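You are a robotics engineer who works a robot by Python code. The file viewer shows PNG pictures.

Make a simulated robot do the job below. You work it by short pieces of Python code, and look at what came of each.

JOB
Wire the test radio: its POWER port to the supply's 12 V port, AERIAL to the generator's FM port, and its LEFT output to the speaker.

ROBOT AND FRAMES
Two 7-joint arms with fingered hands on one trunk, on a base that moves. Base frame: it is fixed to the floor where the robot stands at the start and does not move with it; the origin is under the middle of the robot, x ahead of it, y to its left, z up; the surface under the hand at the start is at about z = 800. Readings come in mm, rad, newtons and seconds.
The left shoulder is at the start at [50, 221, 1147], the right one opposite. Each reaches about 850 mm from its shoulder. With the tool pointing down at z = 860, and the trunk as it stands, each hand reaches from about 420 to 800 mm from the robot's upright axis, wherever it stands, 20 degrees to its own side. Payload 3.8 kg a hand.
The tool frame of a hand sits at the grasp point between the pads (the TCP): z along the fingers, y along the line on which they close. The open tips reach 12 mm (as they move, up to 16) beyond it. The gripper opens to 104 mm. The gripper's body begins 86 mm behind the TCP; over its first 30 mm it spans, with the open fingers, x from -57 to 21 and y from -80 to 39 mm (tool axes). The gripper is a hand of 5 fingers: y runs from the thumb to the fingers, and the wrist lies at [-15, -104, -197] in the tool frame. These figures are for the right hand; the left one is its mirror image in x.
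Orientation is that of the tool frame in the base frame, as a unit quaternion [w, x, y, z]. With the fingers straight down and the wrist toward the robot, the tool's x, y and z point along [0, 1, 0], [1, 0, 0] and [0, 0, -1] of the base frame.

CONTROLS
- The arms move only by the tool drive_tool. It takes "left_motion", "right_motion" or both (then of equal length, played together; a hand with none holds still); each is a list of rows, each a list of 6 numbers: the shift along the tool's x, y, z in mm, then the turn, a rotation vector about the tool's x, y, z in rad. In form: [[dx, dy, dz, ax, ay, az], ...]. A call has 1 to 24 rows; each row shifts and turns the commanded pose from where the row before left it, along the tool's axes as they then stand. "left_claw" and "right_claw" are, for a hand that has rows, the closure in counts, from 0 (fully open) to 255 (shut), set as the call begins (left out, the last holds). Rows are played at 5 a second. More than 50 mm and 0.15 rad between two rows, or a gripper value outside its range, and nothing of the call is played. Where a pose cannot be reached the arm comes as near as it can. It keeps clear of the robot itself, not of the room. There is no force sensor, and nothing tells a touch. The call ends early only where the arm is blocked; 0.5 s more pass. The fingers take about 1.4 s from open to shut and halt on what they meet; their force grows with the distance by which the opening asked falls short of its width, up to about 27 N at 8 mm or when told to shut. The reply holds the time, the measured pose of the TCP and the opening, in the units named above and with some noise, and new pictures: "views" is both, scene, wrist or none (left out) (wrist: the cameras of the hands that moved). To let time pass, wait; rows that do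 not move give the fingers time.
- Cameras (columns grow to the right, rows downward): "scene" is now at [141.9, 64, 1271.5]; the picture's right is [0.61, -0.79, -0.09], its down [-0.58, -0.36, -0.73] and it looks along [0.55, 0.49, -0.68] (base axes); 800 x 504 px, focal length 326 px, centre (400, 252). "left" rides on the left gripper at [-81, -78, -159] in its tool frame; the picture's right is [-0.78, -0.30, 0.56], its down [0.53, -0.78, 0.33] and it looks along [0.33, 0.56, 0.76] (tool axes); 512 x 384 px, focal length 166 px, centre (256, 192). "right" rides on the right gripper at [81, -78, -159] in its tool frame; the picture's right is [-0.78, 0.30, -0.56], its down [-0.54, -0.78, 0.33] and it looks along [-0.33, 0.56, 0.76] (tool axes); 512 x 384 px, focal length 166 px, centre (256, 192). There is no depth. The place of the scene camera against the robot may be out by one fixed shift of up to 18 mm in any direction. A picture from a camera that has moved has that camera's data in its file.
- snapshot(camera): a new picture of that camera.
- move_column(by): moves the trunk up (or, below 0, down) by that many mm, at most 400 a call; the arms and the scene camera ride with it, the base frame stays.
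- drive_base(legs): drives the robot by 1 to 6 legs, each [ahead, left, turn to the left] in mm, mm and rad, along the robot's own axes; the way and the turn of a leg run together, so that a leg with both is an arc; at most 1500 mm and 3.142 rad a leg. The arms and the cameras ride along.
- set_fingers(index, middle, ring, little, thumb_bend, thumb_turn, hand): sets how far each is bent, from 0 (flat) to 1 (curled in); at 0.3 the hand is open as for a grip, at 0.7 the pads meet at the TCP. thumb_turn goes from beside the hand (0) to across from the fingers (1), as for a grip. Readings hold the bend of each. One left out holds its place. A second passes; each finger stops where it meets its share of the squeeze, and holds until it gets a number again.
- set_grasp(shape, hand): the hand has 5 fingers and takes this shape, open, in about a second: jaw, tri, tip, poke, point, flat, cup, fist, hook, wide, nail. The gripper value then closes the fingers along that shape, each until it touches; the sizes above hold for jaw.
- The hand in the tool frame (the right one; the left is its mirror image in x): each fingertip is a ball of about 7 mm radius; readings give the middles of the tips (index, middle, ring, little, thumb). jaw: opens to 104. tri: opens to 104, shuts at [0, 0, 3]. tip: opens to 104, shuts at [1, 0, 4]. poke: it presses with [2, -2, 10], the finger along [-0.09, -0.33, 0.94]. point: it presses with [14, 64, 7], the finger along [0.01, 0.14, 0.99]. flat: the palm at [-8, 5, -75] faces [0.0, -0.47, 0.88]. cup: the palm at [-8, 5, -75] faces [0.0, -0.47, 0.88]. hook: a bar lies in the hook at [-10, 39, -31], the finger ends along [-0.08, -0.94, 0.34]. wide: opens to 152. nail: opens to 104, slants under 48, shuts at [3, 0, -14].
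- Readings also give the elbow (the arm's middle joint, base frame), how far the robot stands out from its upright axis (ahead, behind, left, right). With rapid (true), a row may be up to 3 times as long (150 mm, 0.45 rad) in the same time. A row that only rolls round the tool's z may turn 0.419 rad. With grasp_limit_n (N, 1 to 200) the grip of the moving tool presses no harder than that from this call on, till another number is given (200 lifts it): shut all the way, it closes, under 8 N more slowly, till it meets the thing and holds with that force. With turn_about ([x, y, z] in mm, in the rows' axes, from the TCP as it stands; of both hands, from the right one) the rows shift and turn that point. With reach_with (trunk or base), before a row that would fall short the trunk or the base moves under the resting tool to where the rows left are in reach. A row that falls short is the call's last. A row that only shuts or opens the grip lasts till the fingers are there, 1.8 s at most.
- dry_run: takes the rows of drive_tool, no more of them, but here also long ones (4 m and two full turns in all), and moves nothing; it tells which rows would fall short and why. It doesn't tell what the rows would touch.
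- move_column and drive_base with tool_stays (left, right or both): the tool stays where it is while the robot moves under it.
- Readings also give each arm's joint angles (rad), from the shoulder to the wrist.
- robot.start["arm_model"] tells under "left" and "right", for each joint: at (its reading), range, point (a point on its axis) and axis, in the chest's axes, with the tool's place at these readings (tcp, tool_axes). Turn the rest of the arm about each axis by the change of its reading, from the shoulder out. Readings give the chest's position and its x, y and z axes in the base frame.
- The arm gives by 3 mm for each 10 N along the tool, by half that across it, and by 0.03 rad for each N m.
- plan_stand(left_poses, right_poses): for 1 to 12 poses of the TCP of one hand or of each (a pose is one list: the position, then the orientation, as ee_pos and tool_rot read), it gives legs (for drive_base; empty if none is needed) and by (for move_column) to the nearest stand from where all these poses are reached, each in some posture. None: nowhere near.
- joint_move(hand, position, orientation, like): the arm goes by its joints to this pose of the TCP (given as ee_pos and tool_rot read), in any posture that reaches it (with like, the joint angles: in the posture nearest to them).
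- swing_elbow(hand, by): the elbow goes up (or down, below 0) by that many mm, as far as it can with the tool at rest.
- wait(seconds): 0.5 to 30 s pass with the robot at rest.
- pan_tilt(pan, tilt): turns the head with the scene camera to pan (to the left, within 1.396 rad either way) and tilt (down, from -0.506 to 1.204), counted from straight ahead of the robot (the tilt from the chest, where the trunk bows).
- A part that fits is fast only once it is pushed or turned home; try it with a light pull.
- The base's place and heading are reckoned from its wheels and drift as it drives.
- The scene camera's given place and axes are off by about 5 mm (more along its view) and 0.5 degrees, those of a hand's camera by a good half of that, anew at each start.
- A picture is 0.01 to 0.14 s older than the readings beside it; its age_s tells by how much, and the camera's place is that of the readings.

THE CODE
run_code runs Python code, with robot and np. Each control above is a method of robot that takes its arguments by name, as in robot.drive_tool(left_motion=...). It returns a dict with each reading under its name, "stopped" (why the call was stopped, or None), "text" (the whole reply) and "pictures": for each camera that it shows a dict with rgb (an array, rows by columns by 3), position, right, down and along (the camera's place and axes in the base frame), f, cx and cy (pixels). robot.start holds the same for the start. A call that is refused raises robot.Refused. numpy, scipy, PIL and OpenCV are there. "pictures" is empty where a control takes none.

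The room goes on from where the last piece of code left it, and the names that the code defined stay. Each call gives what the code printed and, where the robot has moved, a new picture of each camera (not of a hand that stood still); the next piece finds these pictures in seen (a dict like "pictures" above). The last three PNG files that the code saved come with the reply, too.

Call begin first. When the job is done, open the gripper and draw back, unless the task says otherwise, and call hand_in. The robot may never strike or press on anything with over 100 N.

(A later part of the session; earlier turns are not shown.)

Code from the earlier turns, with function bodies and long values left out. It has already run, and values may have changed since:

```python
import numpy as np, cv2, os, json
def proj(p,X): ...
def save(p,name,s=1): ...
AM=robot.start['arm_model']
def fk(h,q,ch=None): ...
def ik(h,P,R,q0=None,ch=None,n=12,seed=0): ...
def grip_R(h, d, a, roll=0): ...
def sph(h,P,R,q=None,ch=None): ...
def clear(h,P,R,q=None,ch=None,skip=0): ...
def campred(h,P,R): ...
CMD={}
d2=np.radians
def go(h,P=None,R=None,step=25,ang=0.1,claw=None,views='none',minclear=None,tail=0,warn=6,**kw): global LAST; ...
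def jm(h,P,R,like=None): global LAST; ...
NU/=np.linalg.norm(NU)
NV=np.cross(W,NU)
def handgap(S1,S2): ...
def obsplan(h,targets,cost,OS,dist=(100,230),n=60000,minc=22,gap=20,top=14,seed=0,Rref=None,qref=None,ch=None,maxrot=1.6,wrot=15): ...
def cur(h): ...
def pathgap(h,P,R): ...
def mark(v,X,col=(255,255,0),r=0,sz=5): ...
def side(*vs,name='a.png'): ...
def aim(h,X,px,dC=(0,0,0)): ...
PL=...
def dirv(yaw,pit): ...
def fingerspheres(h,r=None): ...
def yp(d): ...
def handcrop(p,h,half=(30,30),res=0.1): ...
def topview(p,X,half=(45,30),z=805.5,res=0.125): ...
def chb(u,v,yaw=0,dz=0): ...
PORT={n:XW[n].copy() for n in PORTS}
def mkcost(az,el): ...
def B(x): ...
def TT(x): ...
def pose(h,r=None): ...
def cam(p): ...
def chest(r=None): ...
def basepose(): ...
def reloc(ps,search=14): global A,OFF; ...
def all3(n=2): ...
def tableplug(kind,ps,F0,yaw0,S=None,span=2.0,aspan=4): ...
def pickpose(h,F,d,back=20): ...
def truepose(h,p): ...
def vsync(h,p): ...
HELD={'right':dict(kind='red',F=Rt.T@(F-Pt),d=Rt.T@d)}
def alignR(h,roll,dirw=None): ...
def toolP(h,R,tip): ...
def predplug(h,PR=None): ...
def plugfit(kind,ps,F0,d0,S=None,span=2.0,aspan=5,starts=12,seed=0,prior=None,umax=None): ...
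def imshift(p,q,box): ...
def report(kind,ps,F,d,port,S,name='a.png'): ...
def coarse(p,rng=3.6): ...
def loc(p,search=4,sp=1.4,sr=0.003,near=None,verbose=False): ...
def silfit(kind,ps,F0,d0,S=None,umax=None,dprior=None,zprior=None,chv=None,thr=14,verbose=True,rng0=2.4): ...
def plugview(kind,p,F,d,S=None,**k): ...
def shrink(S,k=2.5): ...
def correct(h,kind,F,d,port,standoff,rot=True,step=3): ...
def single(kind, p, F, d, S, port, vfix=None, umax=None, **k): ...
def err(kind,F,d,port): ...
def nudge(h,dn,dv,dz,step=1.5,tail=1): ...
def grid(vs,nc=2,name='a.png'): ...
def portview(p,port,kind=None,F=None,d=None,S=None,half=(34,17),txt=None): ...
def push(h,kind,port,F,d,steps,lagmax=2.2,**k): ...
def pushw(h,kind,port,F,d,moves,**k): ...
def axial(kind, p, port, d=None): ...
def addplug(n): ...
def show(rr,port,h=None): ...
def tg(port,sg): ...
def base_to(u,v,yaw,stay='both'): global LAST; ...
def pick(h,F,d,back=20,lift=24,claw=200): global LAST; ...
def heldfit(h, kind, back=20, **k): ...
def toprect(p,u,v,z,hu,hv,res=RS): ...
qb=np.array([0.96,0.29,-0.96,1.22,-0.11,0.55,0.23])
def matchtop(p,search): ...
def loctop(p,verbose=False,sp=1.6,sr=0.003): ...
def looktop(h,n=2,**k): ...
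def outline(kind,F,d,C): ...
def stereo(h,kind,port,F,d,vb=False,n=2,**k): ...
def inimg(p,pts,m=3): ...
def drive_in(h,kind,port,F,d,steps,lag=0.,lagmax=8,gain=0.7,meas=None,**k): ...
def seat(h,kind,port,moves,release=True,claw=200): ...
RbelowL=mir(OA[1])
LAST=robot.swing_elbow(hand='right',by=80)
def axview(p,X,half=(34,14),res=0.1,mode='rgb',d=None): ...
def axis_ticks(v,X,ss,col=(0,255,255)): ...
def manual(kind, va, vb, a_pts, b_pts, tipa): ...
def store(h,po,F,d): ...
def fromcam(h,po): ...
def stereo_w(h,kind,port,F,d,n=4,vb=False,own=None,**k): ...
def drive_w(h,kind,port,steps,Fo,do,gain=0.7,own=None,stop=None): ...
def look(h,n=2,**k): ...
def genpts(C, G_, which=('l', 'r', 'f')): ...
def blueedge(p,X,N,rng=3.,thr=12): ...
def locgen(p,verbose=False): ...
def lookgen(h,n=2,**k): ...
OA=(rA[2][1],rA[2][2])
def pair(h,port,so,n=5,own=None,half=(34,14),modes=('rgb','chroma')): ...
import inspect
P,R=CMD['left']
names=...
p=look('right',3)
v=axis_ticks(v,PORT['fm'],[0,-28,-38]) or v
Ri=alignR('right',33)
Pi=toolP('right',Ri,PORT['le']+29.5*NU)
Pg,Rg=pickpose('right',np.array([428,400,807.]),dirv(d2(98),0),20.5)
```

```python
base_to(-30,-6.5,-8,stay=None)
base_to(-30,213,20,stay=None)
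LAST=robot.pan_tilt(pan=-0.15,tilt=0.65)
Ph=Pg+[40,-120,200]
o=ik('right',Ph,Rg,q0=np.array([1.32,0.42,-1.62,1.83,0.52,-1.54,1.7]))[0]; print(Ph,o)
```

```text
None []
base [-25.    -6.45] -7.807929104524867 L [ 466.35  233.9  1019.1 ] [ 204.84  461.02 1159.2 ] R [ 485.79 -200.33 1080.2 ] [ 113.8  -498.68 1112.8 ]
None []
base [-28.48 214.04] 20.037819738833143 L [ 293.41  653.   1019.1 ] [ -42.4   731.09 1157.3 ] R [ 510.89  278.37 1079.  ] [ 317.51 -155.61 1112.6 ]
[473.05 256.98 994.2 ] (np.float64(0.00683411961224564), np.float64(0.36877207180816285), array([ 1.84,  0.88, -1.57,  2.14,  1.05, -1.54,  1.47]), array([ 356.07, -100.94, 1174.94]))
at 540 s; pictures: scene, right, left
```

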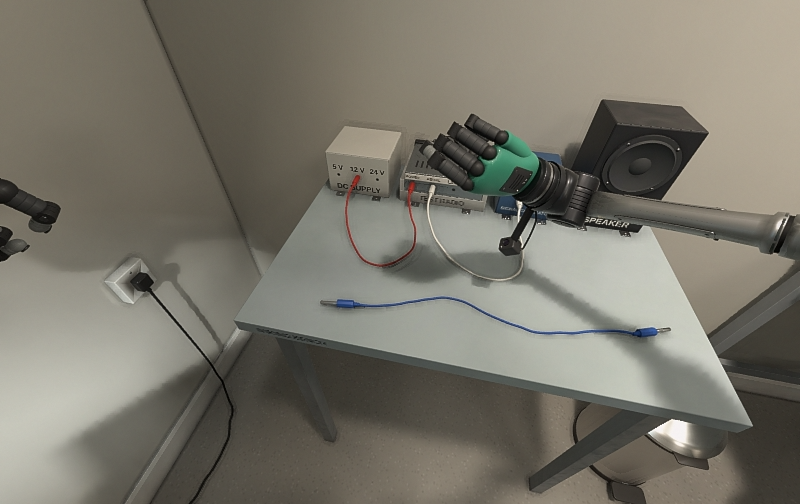

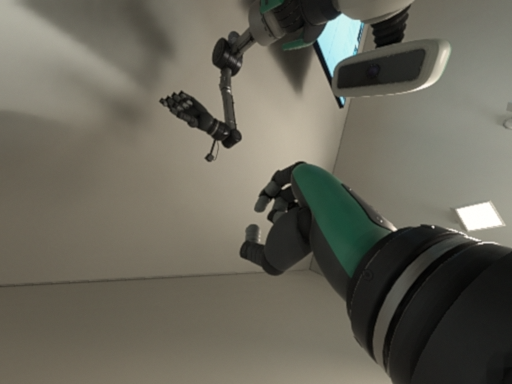

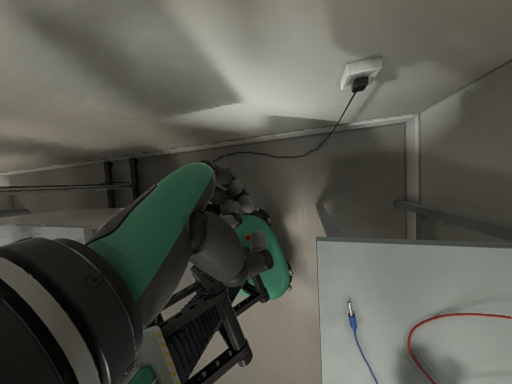

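```python
Ph=np.array([500,230,1040.])
q0=np.array(LAST['right_joint angles'])
for qq in ([1.32,0.42,-1.62,1.83,0.52,-1.54,1.7],[1.65,0.35,-1.96,1.83,-2.39,1.37,-1.21]):
    o=ik('right',Ph,Rg,q0=np.array(qq))[0]; print(o[:3])
    cs=[]
    for t in np.linspace(0,1,11):
        q=q0+(o[2]-q0)*t; p_,R_,_=fk('right',q); cs.append((p_.round(),clear('right',p_,R_,q)[0]))
    print(cs)
qlike=o[2]
jm('right',Ph,Rg,like=qlike)
```

```text
(np.float64(0.005418911905774446), np.float64(0.4322888102650877), array([ 1.9 ,  0.95, -1.51,  2.08,  1.15, -1.55,  1.32]))
[(array([ 510.,  278., 1079.]), 93.5), (array([ 541.,  265., 1164.]), 147.4), (array([ 579.,  238., 1225.]), 191.3), (array([ 620.,  204., 1258.]), 217.1), (array([ 657.,  175., 1262.]), 242.6), (array([ 684.,  157., 1240.]), 250.5), (array([ 693.,  154., 1200.]), 233.6), (array([ 680.,  166., 1151.]), 222.0), (array([ 642.,  187., 1103.]), 224.1), (array([ 581.,  211., 1064.]), 241.0), (array([ 500.,  230., 1040.]), 243.0)]
(np.float64(0.004901575022356983), np.float64(0.43230613425899067), array([ 2.05,  0.95, -1.67,  2.08, -1.94,  1.48, -1.8 ]))
[(array([ 510.,  278., 1079.]), 93.5), (array([ 550.,  300., 1099.]), 116.2), (array([ 578.,  315., 1116.]), 142.6), (array([ 594.,  327., 1128.]), 161.4), (array([ 600.,  339., 1133.]), 193.3), (array([ 598.,  349., 1128.]), 207.4), (array([ 589.,  353., 1113.]), 214.4), (array([ 574.,  347., 1090.]), 219.2), (array([ 553.,  324., 1065.]), 224.8), (array([ 528.,  284., 1046.]), 233.6), (array([ 500.,  230., 1040.]), 243.0)]
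jm None [ 0.56  1.39 -0.1 ] [2.056, 0.949, -1.648, 2.08, -1.932, 1.501, -1.799]
at 546 s; pictures: scene, right
```

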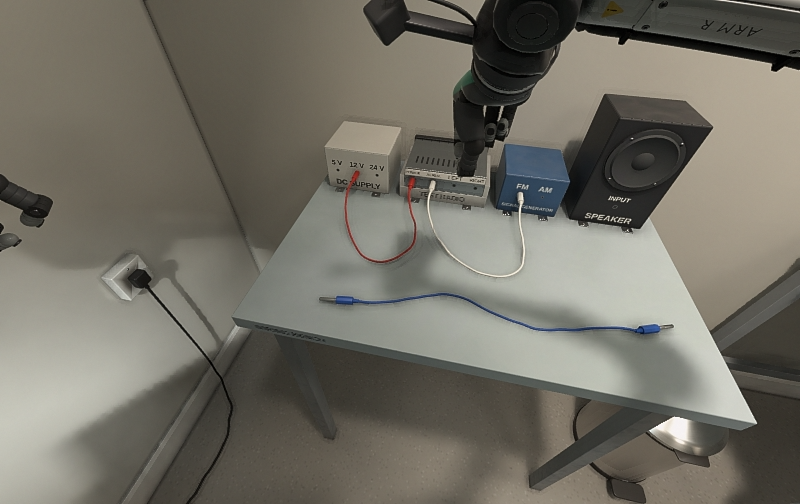

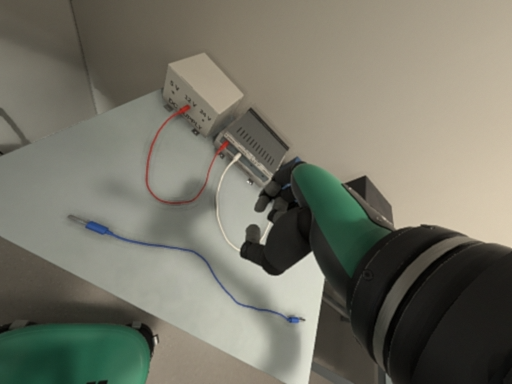

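```python
go('right',[450,380,900],Rg,step=25,claw=190)
LAST=robot.wait(seconds=0.5)
reloc(all3())
p=look('right',3,verbose=True); ps_=look('scene',2,verbose=True)
tv=topview(p,(432,392),half=(55,30),z=806.8); tv2=topview(ps_,(432,392),half=(55,30),z=806.8)
grid([tv,tv2],nc=1)
print(LAST['right_opening'],LAST['right_joint angles'],basepose())
```

```text
reloc [0, 13, 10] [ 7.79 -0.91] -0.5181787538213145 med res 0.15905095276863077
loc n=13 d [-0.14 -0.34  0.25] [-0.01 -0.03  0.04] res px 0.14
loc n=10 d [ 0.56 -0.86 -0.95] [-0.16  0.07  0.16] res px 0.14
25.9 [1.796, 0.421, -1.778, 1.864, -2.201, 1.466, -1.4] [-25.05 220.19   0.34]
at 548 s; pictures: scene, right, a.png
```

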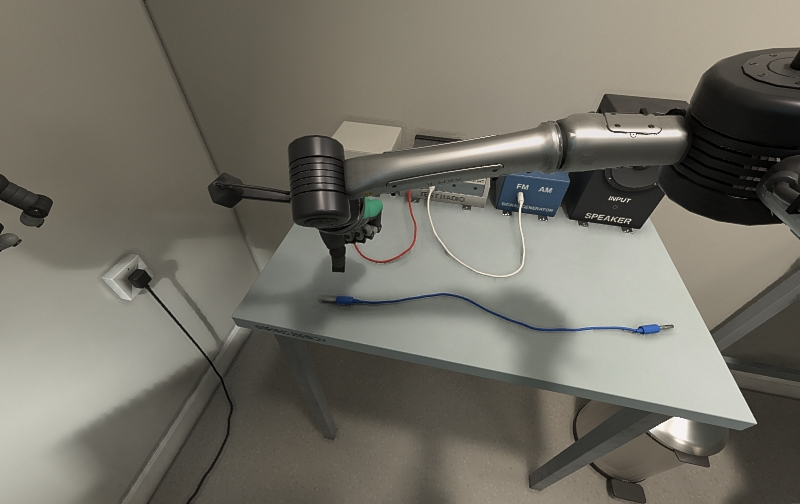

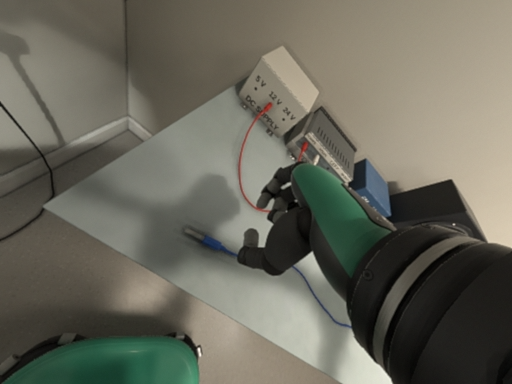

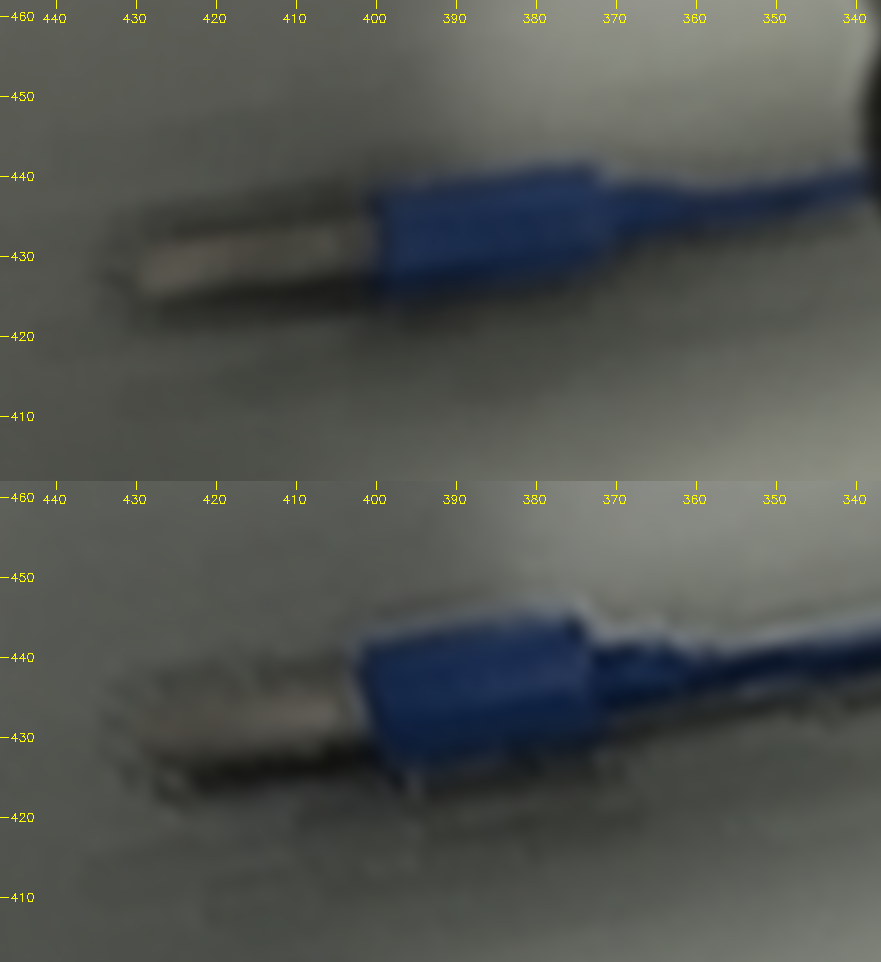

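```python
vsync('right',p)
F=np.array([431.7,400,806.8]); d=dirv(d2(97.5),0)
Pg,Rg=pickpose('right',F,d,20.5)
go('right',Pg+[8,-8,38],Rg,step=15,claw=190)
p=look('right',3,verbose=True); vsync('right',p)
Pt,Rt=truepose('right',p); S=shrink(fingerspheres('right')); S=(S[0]-pose('right')[0]+Pt,S[1])
F1,d1=silfit('blue',[p],F,d,S,zprior=806.8); print(F1,yp(d1))
tv=topview(p,(432,392),half=(55,22),z=806.8)
for s in (0,-28,29.5): cv2.circle(tv['rgb'],tv['pix'](F1+s*d1),2,(0,255,0),-1)
side(tv,plugview('blue',p,F1,d1,S))
```

```text
vsync right [-2.56 -0.11 -0.18] [-0.2  -0.02 -0.28] read-true [1.07 0.96 0.18]
loc n=18 d [-0.91 -0.84  0.87] [-0.16 -0.07 -0.02] res px 0.10
vsync right [-0.86 -1.06  0.12] [0.16 0.16 0.21] read-true [ 2.12 -0.18 -2.22]
sil n [48] med res 0.09 dr [-0.44 -0.16]
[432.15 398.28 806.8 ] [97.19  0.  ]
at 550 s; pictures: scene, right, a.png
```

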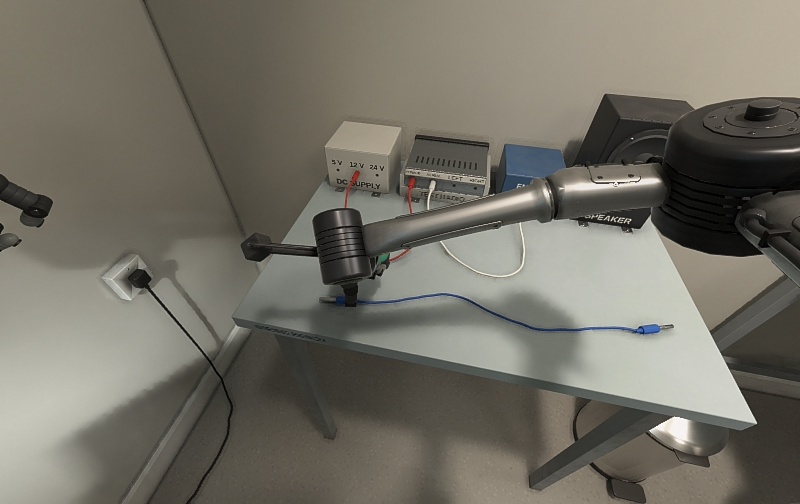

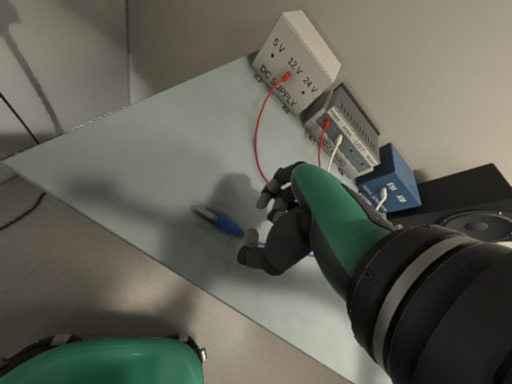

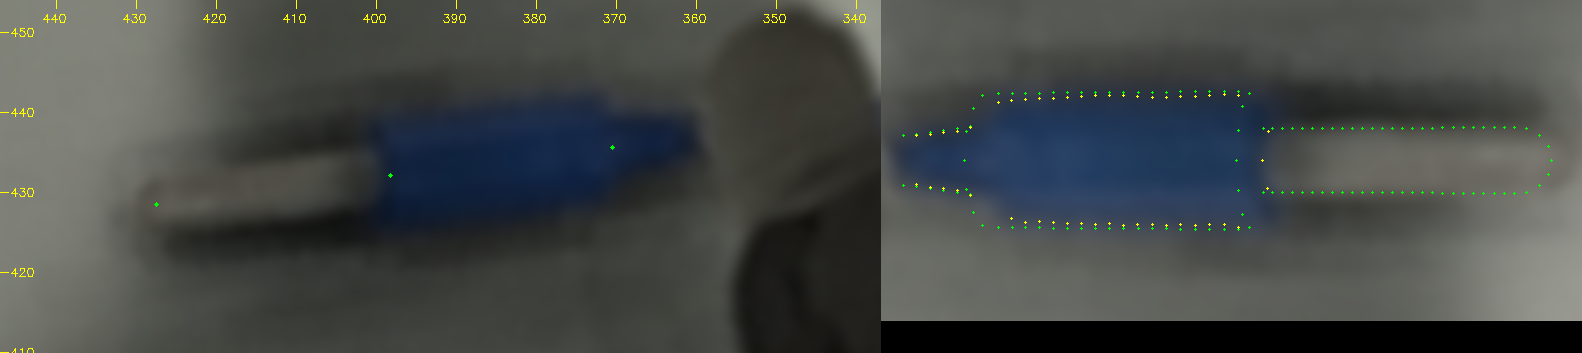

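```python
PL['blue']['rb']=6.5; PL['blue']['pin']=30.
F=F1+2*d1; d=d1
Pg,Rg=pick('right',F,d,back=20.5,claw=192)
HELD['right']=dict(kind='blue',F=np.array([24.5,-1.3,-12.]),d=np.array([1,-0.02,0.035]))
p=look('right',3,verbose=True)
side(handcrop(p,'right',half=(50,30)),heldfit('right','blue',back=20.5))
```

```text
vis-cmd [ 1.32  0.87 -0.09]
zs [np.float64(-0.6000000000000227), np.float64(-1.8000000000000682), np.float64(-0.40000000000009095)]
down (array([ 2.42, -0.13, -0.13]), array([-0.09, -0.07,  0.09])) [458.47 381.16 807.72 417.62 377.36 809.17]
shut (array([ 2.78, -0.08, -0.23]), array([-0.09, -0.07,  0.09])) 8.8
lift (array([ 2.24,  0.41, -0.43]), array([0.  , 0.  , 0.19])) 8.2
6.0
6.0 [  3.8   9.3 -12.6   2.8 -12.2 -15.2]
loc n=18 d [-0.55 -0.75  0.44] [-0.04 -0.02 -0.02] res px 0.12
sil n [16] med res 0.10 dr [-0.29  0.  ]
held {'kind': 'blue', 'F': array([ 21.92,  -1.08, -11.3 ]), 'd': array([ 1.  , -0.05,  0.03])}
at 557 s; pictures: scene, right, a.png
```

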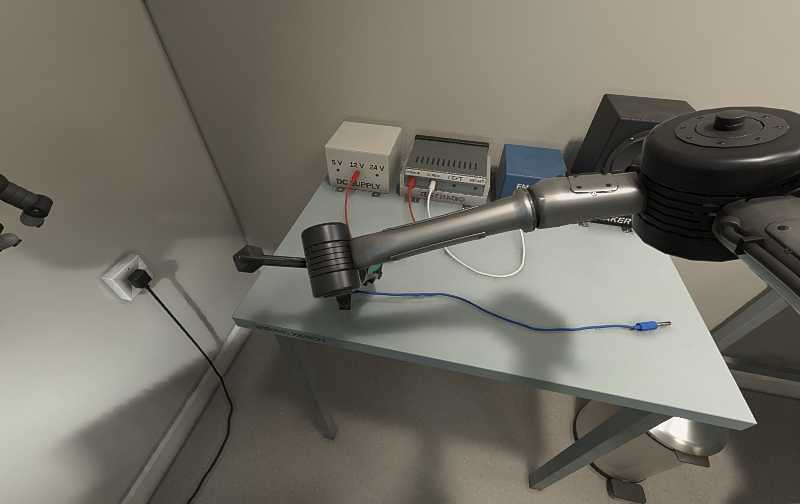

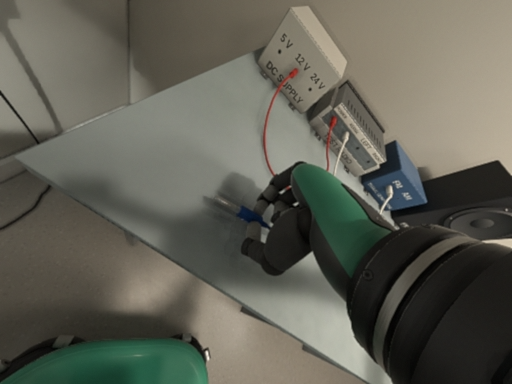

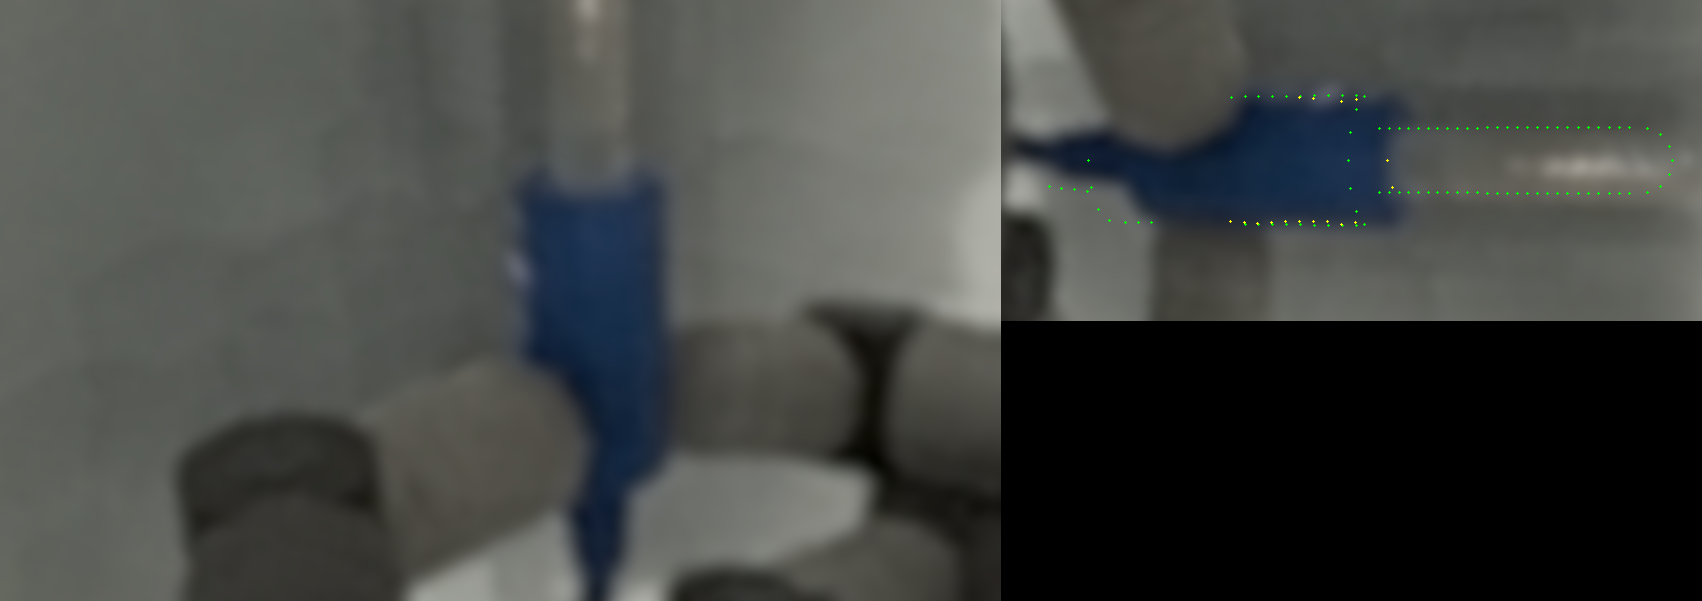

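```python
HELD['right']['F'][0]=25.8
Ri=alignR('right',33); Pi=toolP('right',Ri,PORT['le']-45*NU); print(Pi)
go('right',[450,340,880],step=15)
Rm=grip_R('right',dirv(d2(45),0),0,d2(10))
go('right',[540,270,910],Rm,step=15,ang=0.08)
go('right',[610,235,900],Ri,step=15,ang=0.08)
print(LAST['right_opening'],LAST['right_joint angles'])
base_to(100,213,12,stay='right')
reloc(all3())
p=look('right',2); side(handcrop(p,'right',half=(50,45)))
print(LAST['right_opening'],LAST['right_joint angles'],LAST['left_joint angles'])
```

```text
[652.72 238.16 841.3 ]
5.6 [1.637, 0.653, -1.504, 1.276, -1.677, 1.625, -0.539]
None []
base [ 94.09 211.7 ] 12.071189648311128 L [ 476.62  603.49 1019.9 ] [ 153.52  725.43 1155.  ] R [611.69 239.68 899.2 ] [ 470.27  -85.17 1119.7 ]
reloc [9, 1, 16] [-4.54 -3.69] 0.39002418951461715 med res 0.20982121325141634
5.6 [1.634, 0.634, -1.518, 1.703, -1.66, 1.648, -0.218] [1.77, 1.267, -1.332, 1.963, 1.571, -1.883, 2.435]
at 570 s; pictures: scene, right, left, a.png
```

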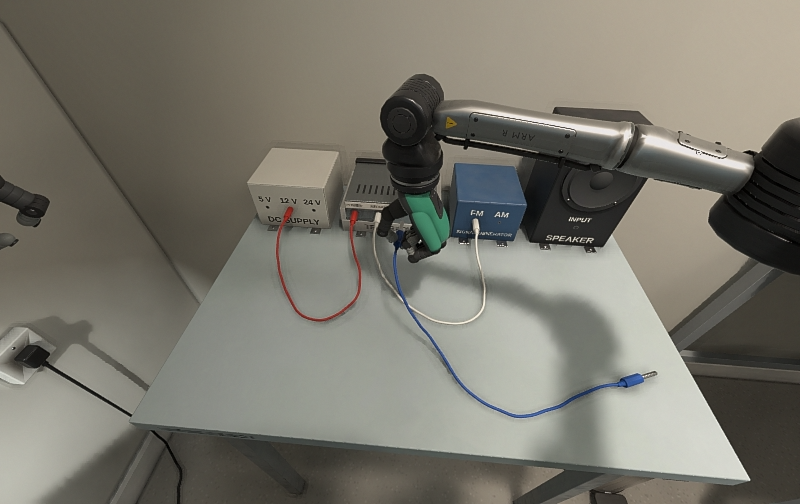

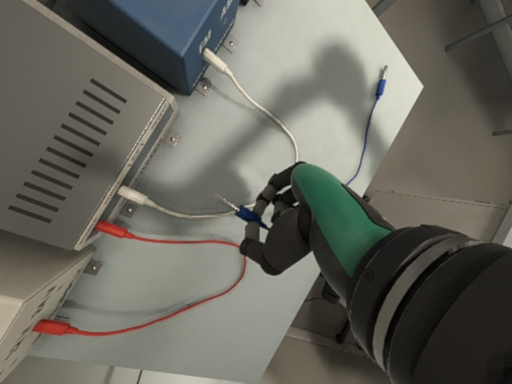

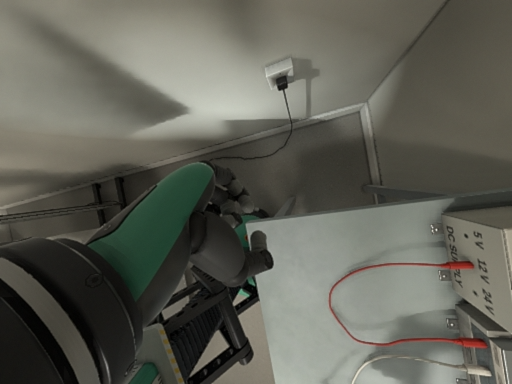

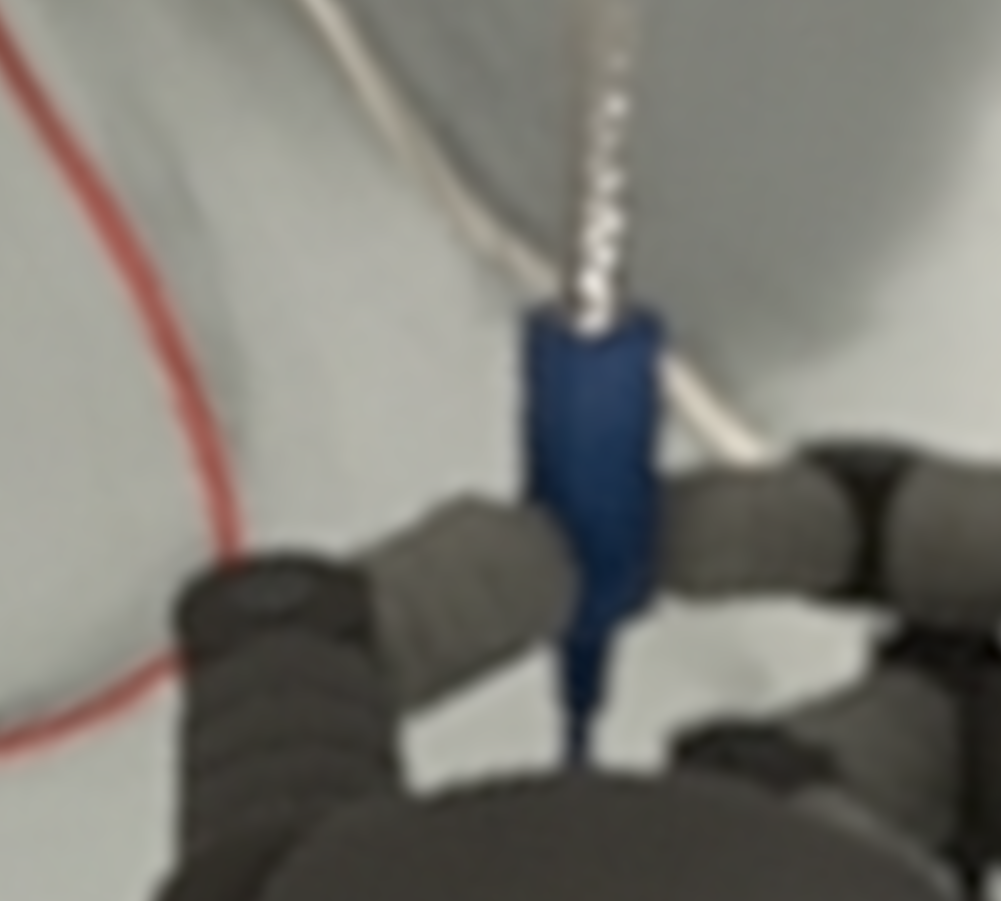

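```python
Ri=alignR('right',33); Pi=toolP('right',Ri,PORT['le']-20*NU); Pe=toolP('right',Ri,PORT['le']+30*NU)
qr=np.array(LAST['right_joint angles'])
OS=[sph('right',Pe,Ri,ik('right',Pe,Ri,q0=qr)[0][2]),sph('right',Pi,Ri,ik('right',Pi,Ri,q0=qr)[0][2])]
rr=obsplan('left',tg('le',-1),mkcost(65,18),OS)
show(rr,'le','left')
print(RbelowL, globals().get('qb'))
rr2=obsplan('left',tg('le',-1),mkcost(65,18),OS,Rref=RbelowL,qref=qb)
show(rr2,'le','left')
```

```text
cost 101 P [627. 265. 987.] z [ 0.21 -0.96  0.18] cam [698. 432. 941.] px [446. 139.] rot 1.50 [ 1.22  0.33 -0.98  1.    2.32 -1.59  2.56]
cost 105 P [611. 299. 850.] z [-0.15 -0.73 -0.67] cam [739. 390. 953.] px [458. 337.] rot 0.61 [ 1.56  0.07 -1.6   0.71  1.91 -1.78  2.39]
cost 116 P [616. 275. 968.] z [-0.04 -1.   -0.  ] cam [727. 426. 961.] px [457. 159.] rot 1.27 [ 1.42  0.21 -1.19  0.73  2.27 -1.83  2.37]
cost 119 P [614. 255. 912.] z [-0.19 -0.98 -0.01] cam [730. 389. 974.] px [372. 113.] rot 1.16 [ 1.29  0.31 -1.16  1.02  2.   -1.51  1.83]
[(array([75., 23.]), 228, (np.float64(3.471655300765253), 23.6)), (array([85., 32.]), 190, (np.float64(39.6308574993684), 24.2)), (array([83., 29.]), 226, (np.float64(12.795418816356765), 24.5)), (array([82., 37.]), 201, (np.float64(-7.192703258653145), 44.4))]
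[[ 0.4  -0.01  0.91]
 [ 0.57 -0.78 -0.26]
 [ 0.71  0.63 -0.31]] [ 0.96  0.29 -0.96  1.22 -0.11  0.55  0.23]
cost 68 P [808. 339. 981.] z [ 0.89 -0.43 -0.17] cam [658. 420. 903.] px [420. 122.] rot 0.23 [ 1.22  0.26 -1.05  0.74 -0.16  0.86  0.28]
cost 71 P [807. 333. 969.] z [ 0.92 -0.34 -0.21] cam [647. 401. 898.] px [404. 123.] rot 0.14 [ 1.15  0.32 -1.04  0.93 -0.17  0.65  0.26]
cost 72 P [824. 303. 946.] z [ 0.82 -0.38 -0.42] cam [681. 422. 925.] px [331. 124.] rot 0.53 [ 1.44  0.09 -1.27  0.46 -0.49  0.92  0.46]
cost 84 P [839. 321. 948.] z [ 0.94 -0.15 -0.3 ] cam [687. 430. 934.] px [273.  88.] rot 0.87 [ 1.46  0.26 -1.4   0.85 -0.81  0.52  0.51]
[(array([63., 14.]), 218, (np.float64(101.01499093315653), 30.1)), (array([58., 13.]), 206, (np.float64(94.99117925650685), 25.5)), (array([69., 20.]), 218, (np.float64(86.29682141764377), 30.4)), (array([72., 21.]), 226, (np.float64(85.1258579053517), 40.6))]
at 570 s; pictures: none, as the robot has not moved
```

```python
r0=rr2[0]; OA=(r0[1],r0[2]); Pm=OA[0]+[-130,110,90]
o=ik('left',Pm,OA[1],q0=r0[3])[0]; print(o)
q0=np.array(LAST['left_joint angles']); O=cur('right'); cs=[]
for t in np.linspace(0,1,11):
    q=q0+(o[2]-q0)*t; p_,R_,_=fk('left',q); cs.append((p_.round(),clear('left',p_,R_,q)[0],round(handgap(sph('left',p_,R_,q),O))))
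print(cs)
if min(c[1] for c in cs)>50 and min(c[2] for c in cs)>60:
    jm('left',Pm,OA[1],like=o[2])
    print(pathgap('left',*OA))
    go('left',*OA,step=15,minclear=18)
    go('right',Pi-25*NU,Ri,step=10,minclear=8)
    F,d=predplug('right')
    pA=look('left',3,near=PORT['le'],verbose=True); po=looktop('right',3,verbose=True)
    vs=[axview(p,PORT['le']-45*NU,half=(60,20),res=0.15) for p in (pA,po)]
    for v in vs: axis_ticks(v,PORT['le'],range(-100,1,10)); mark(v,F,(255,0,0)); mark(v,F+30*d,(255,0,0))
    grid(vs,nc=1)
```

```text
(np.float64(0.0020621118972847146), np.float64(0.9558870946676683), array([ 1.07,  0.93, -0.94,  1.56, -0.08,  0.69,  0.48]), array([ 211.23,  681.43, 1038.04]))
[(array([ 472.,  598., 1021.]), 190.1, 306), (array([ 539.,  596., 1022.]), 191.9, 290), (array([ 598.,  595., 1034.]), 194.1, 282), (array([ 647.,  591., 1052.]), 192.4, 279), (array([ 685.,  583., 1072.]), 190.3, 265), (array([ 710.,  570., 1092.]), 189.6, 239), (array([ 724.,  552., 1106.]), 184.3, 217), (array([ 727.,  529., 1113.]), 178.4, 207), (array([ 720.,  503., 1110.]), 170.7, 213), (array([ 704.,  476., 1096.]), 160.6, 181), (array([ 678.,  449., 1071.]), 149.0, 146)]
jm None [-0.63  0.44  0.62] [1.421, 1.011, -1.424, 1.56, 0.363, 0.71, 0.185]
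(np.float64(101.01499093315635), 30.5)
loc n=7 d [2.02 0.84 1.1 ] [-0.16 -0.05 -0.03] res px 0.18
top n=10 d [3.03 0.63 1.01] [ 0.05 -0.12 -0.17] res px 0.08
at 579 s; pictures: scene, right, left, a.png
```

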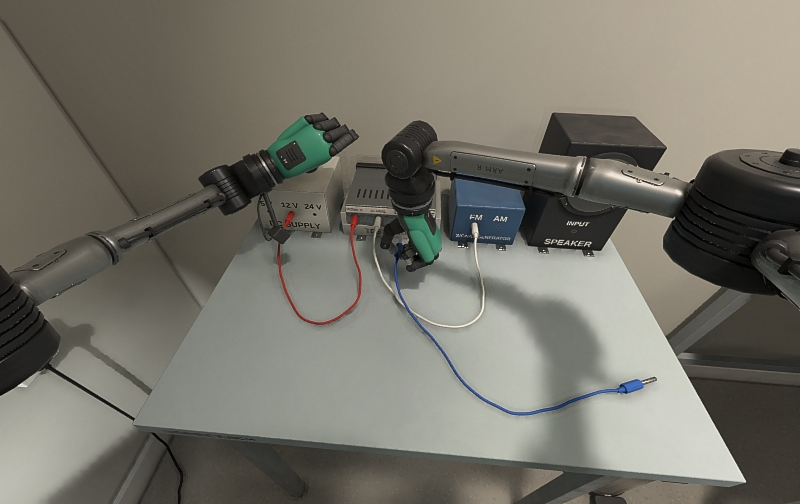

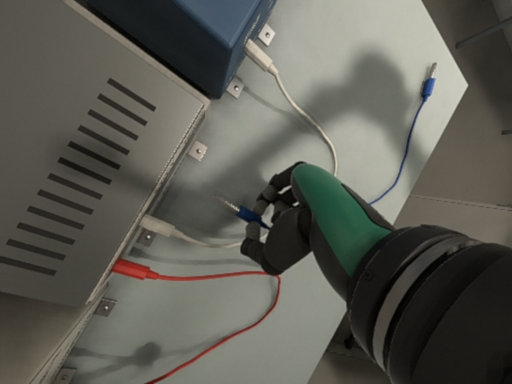

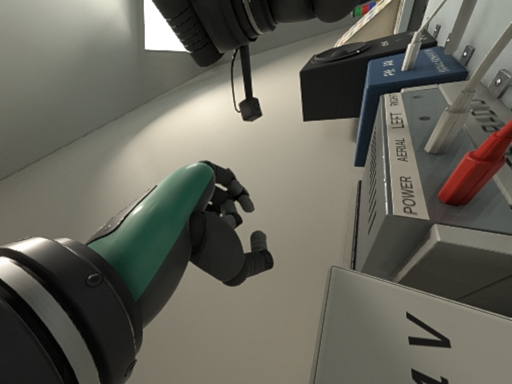

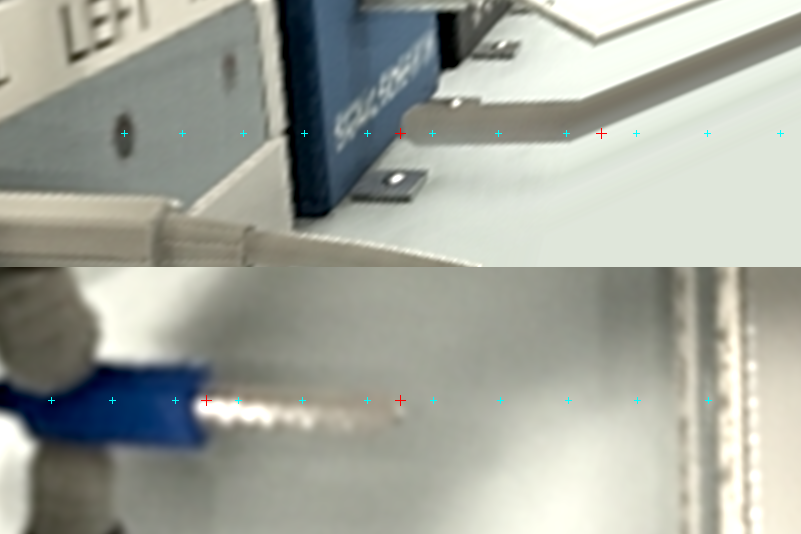

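```python
for px in [(385,170),(390,140),(370,130),(375,150),(400,175)]:
    Pa,Ra=aim('left',PORT['le'],px); o=ik('left',Pa,Ra,q0=np.array(LAST['left_joint angles']))[0]
    pp=campred('left',Pa,Ra)
    print(px,Pa.round(),round(o[0],1),round(o[1],2),clear('left',Pa,Ra,o[2]),[round(handgap(sph('left',Pa,Ra,o[2]),O)) for O in OS],proj(pp,PORT['le']-80*NU).round())
```

```text
(385, 170) [794. 307. 965.] 0.2 0.25 (26.7, 'sup', 17) [35, 50] [421.  76.]
(390, 140) [806. 324. 967.] 0.0 0.57 (27.3, 'sup', 15) [44, 57] [431.  29.]
(370, 130) [812. 326. 956.] 0.0 0.63 (19.1, 'sup', 15) [47, 59] [404.  21.]
(375, 150) [804. 315. 959.] 0.0 0.5 (23.5, 'sup', 17) [42, 53] [409.  51.]
(400, 175) [792. 308. 974.] 1.2 0.18 (25.1, 'sup', 22) [34, 49] [441.  78.]
at 579 s; pictures: none, as the robot has not moved
```

```python
Pa,Ra=aim('left',PORT['le'],(390,150)); go('left',Pa,Ra,step=10,ang=0.06,minclear=15)
nudge('right',28,0,0,step=7)
pA,po,vs=pair('right','le',17,n=3,half=(40,14),modes=('rgb',))
F,d=predplug('right')
F,d,pA,po,S=stereo('right','blue','le',F,d,vb=True)
print(err('blue',F,d,'le'),yp(d))
grid(vs+[plugview('blue',p,F,d,S,half=(40,14)) for p in (pA,po)])
```

```text
loc n=5 d [ 1.5   1.08 -0.6 ] [0.03 0.   0.06] res px 0.21
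top n=11 d [ 1.05 -0.49  1.41] [-0.05 -0.06 -0.09] res px 0.21
loc n=5 d [ 1.51  1.09 -0.6 ] [0.02 0.   0.05] res px 0.22
top n=11 d [ 1.05 -0.49  1.4 ] [-0.05 -0.06 -0.09] res px 0.22
sil n [4, 24] med res 0.12 dr [ 0.   -0.   -0.34 -0.1 ]
[-18.1   -2.96  -0.05] [-5.49  0.86]
at 582 s; pictures: scene, right, left, a.png
```

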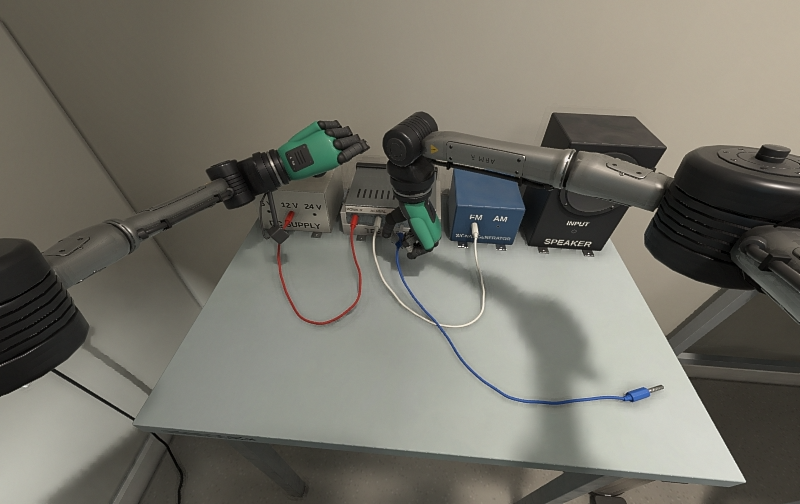

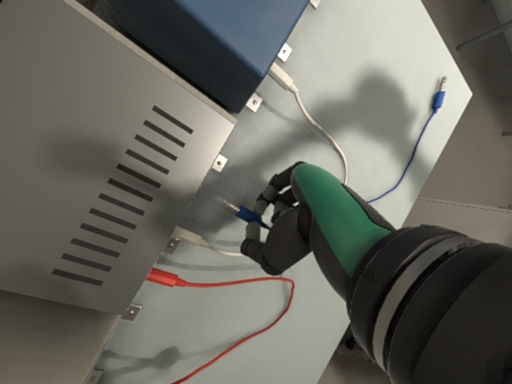

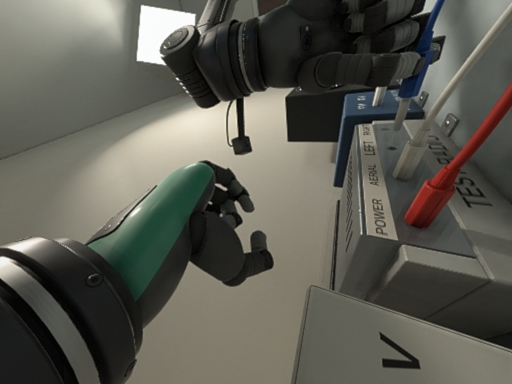

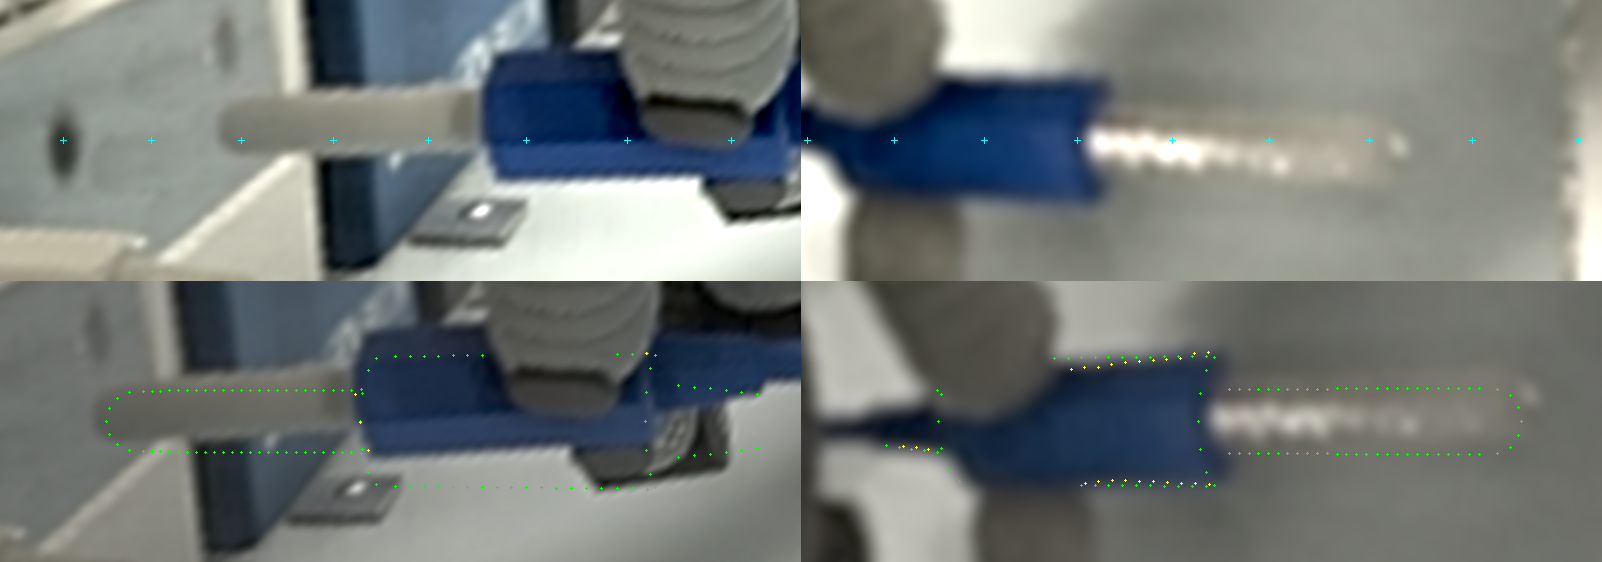

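```python
F,d=manual('blue',vs[0],vs[1],[(240,124),(560,114.5)],[(169,136.5),(589,151)],(220,124.5))
print(err('blue',F,d,'le'),yp(d)); store('right',po,F,d)
Pt,Rt=truepose('right',po); HELD['right']=dict(kind='blue',F=Rt.T@(F-Pt),d=Rt.T@d); print(HELD['right'])
go('right',claw=255,grasp_limit_n=27,tail=3); print(LAST['right_opening'])
F,d=correct('right','blue',F,d,'le',7)
pA,po,vs=pair('right','le',7,n=3,half=(40,12),modes=('rgb','chroma'))
Fo,do=fromcam('right',po); print(err('blue',Fo,do,'le'),yp(do))
```

```text
[-17.28  -1.21   1.38] [-2.38 -1.92]
{'kind': 'blue', 'F': array([ 25.5 ,  -1.26, -11.29]), 'd': array([ 1.  , -0.01,  0.05])}
5.3
loc n=6 d [ 1.45  0.76 -0.39] [ 0.05 -0.01  0.06] res px 0.11
top n=11 d [ 2.24 -0.05  0.56] [-0.02 -0.08 -0.29] res px 0.25
[-6.84 -0.38  0.14] [-0.75 -0.17]
at 584 s; pictures: scene, right, a.png
```

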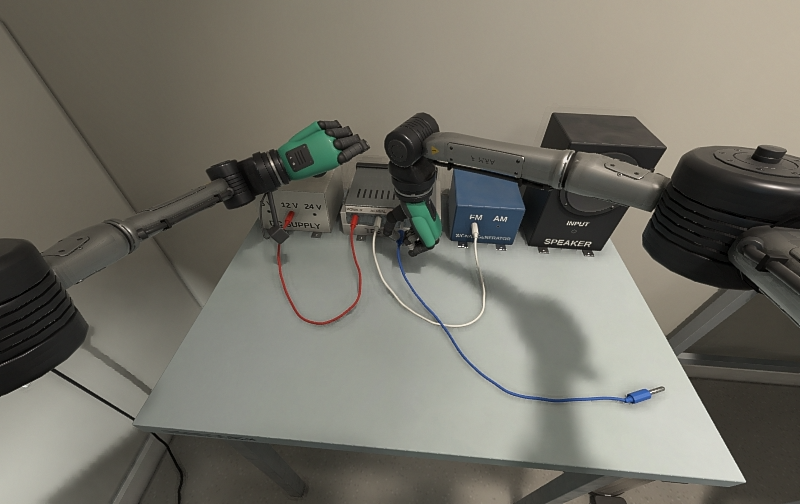

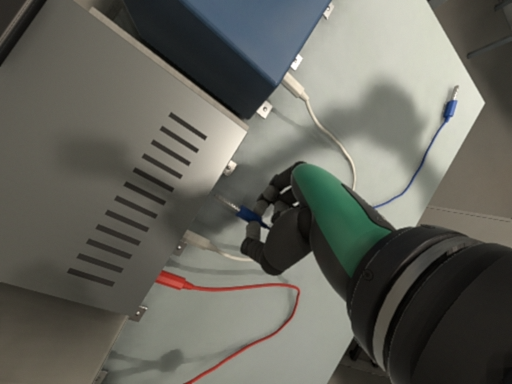

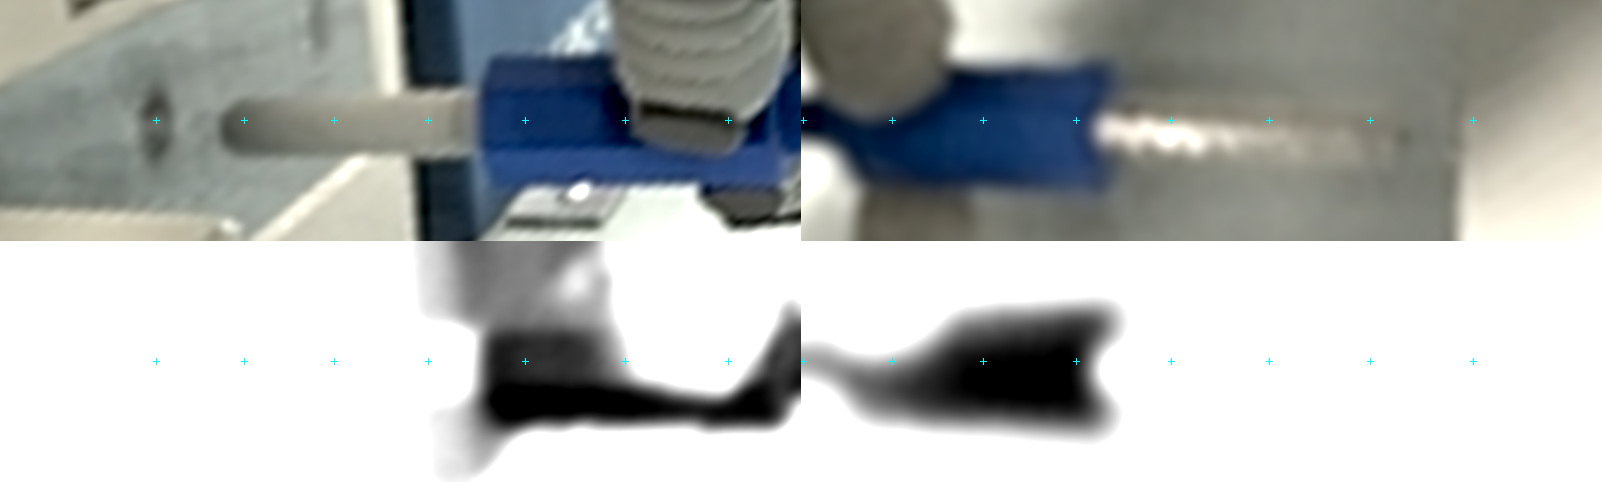

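```python
F,d=manual('blue',vs[0],vs[1],[(244,127),(560,121)],[(200,126.5),(589,135)],(221,127))
print(err('blue',F,d,'le'),yp(d)); store('right',po,F,d)
F,d=correct('right','blue',F,d,'le',3)
po=looktop('right',3); Fo,do=fromcam('right',po); print(err('blue',Fo,do,'le'),yp(do))
Fo,do=drive_w('right','blue','le',[2,2,2,2,3,3],Fo,do,stop=4)
```

```text
[-6.62 -1.34 -1.07] [-1.71 -1.36]
[-2.87 -0.38 -0.56] [-0.72  0.12]
step 2.0 corr 0.3 0.4 hand says tip [-0.56  0.64 -0.04] [-0.77  0.13] lag -0.3 read [ 0.77 -1.5   0.58] 5.3
step 2.0 corr -0.4 0.0 hand says tip [ 1.26 -0.26 -0.19] [-0.76  0.11] lag -0.1 read [ 1.11 -1.72  0.85] 5.3
step 2.0 corr 0.2 0.1 hand says tip [ 2.37 -0.56  0.32] [-0.84  0.08] lag 0.8 read [-0.34 -2.8   0.42] 5.4
step 2.0 corr 0.4 -0.2 hand says tip [ 5.08 -0.69 -0.17] [-0.86 -0.  ] lag 0.1 read [-0.3  -1.94  0.64] 5.4
step 3.0 corr 0.4 0.1 hand says tip [ 8.08 -0.5   0.12] [-0.89  0.02] lag 0.1 read [-1.16 -2.66  0.53] 5.4
step 3.0 corr 0.2 -0.1 hand says tip [10.58  0.7   0.82] [-0.82 -0.01] lag 0.6 read [-0.73 -1.74  1.7 ] 5.4
at 589 s; pictures: scene, right, a.png
```

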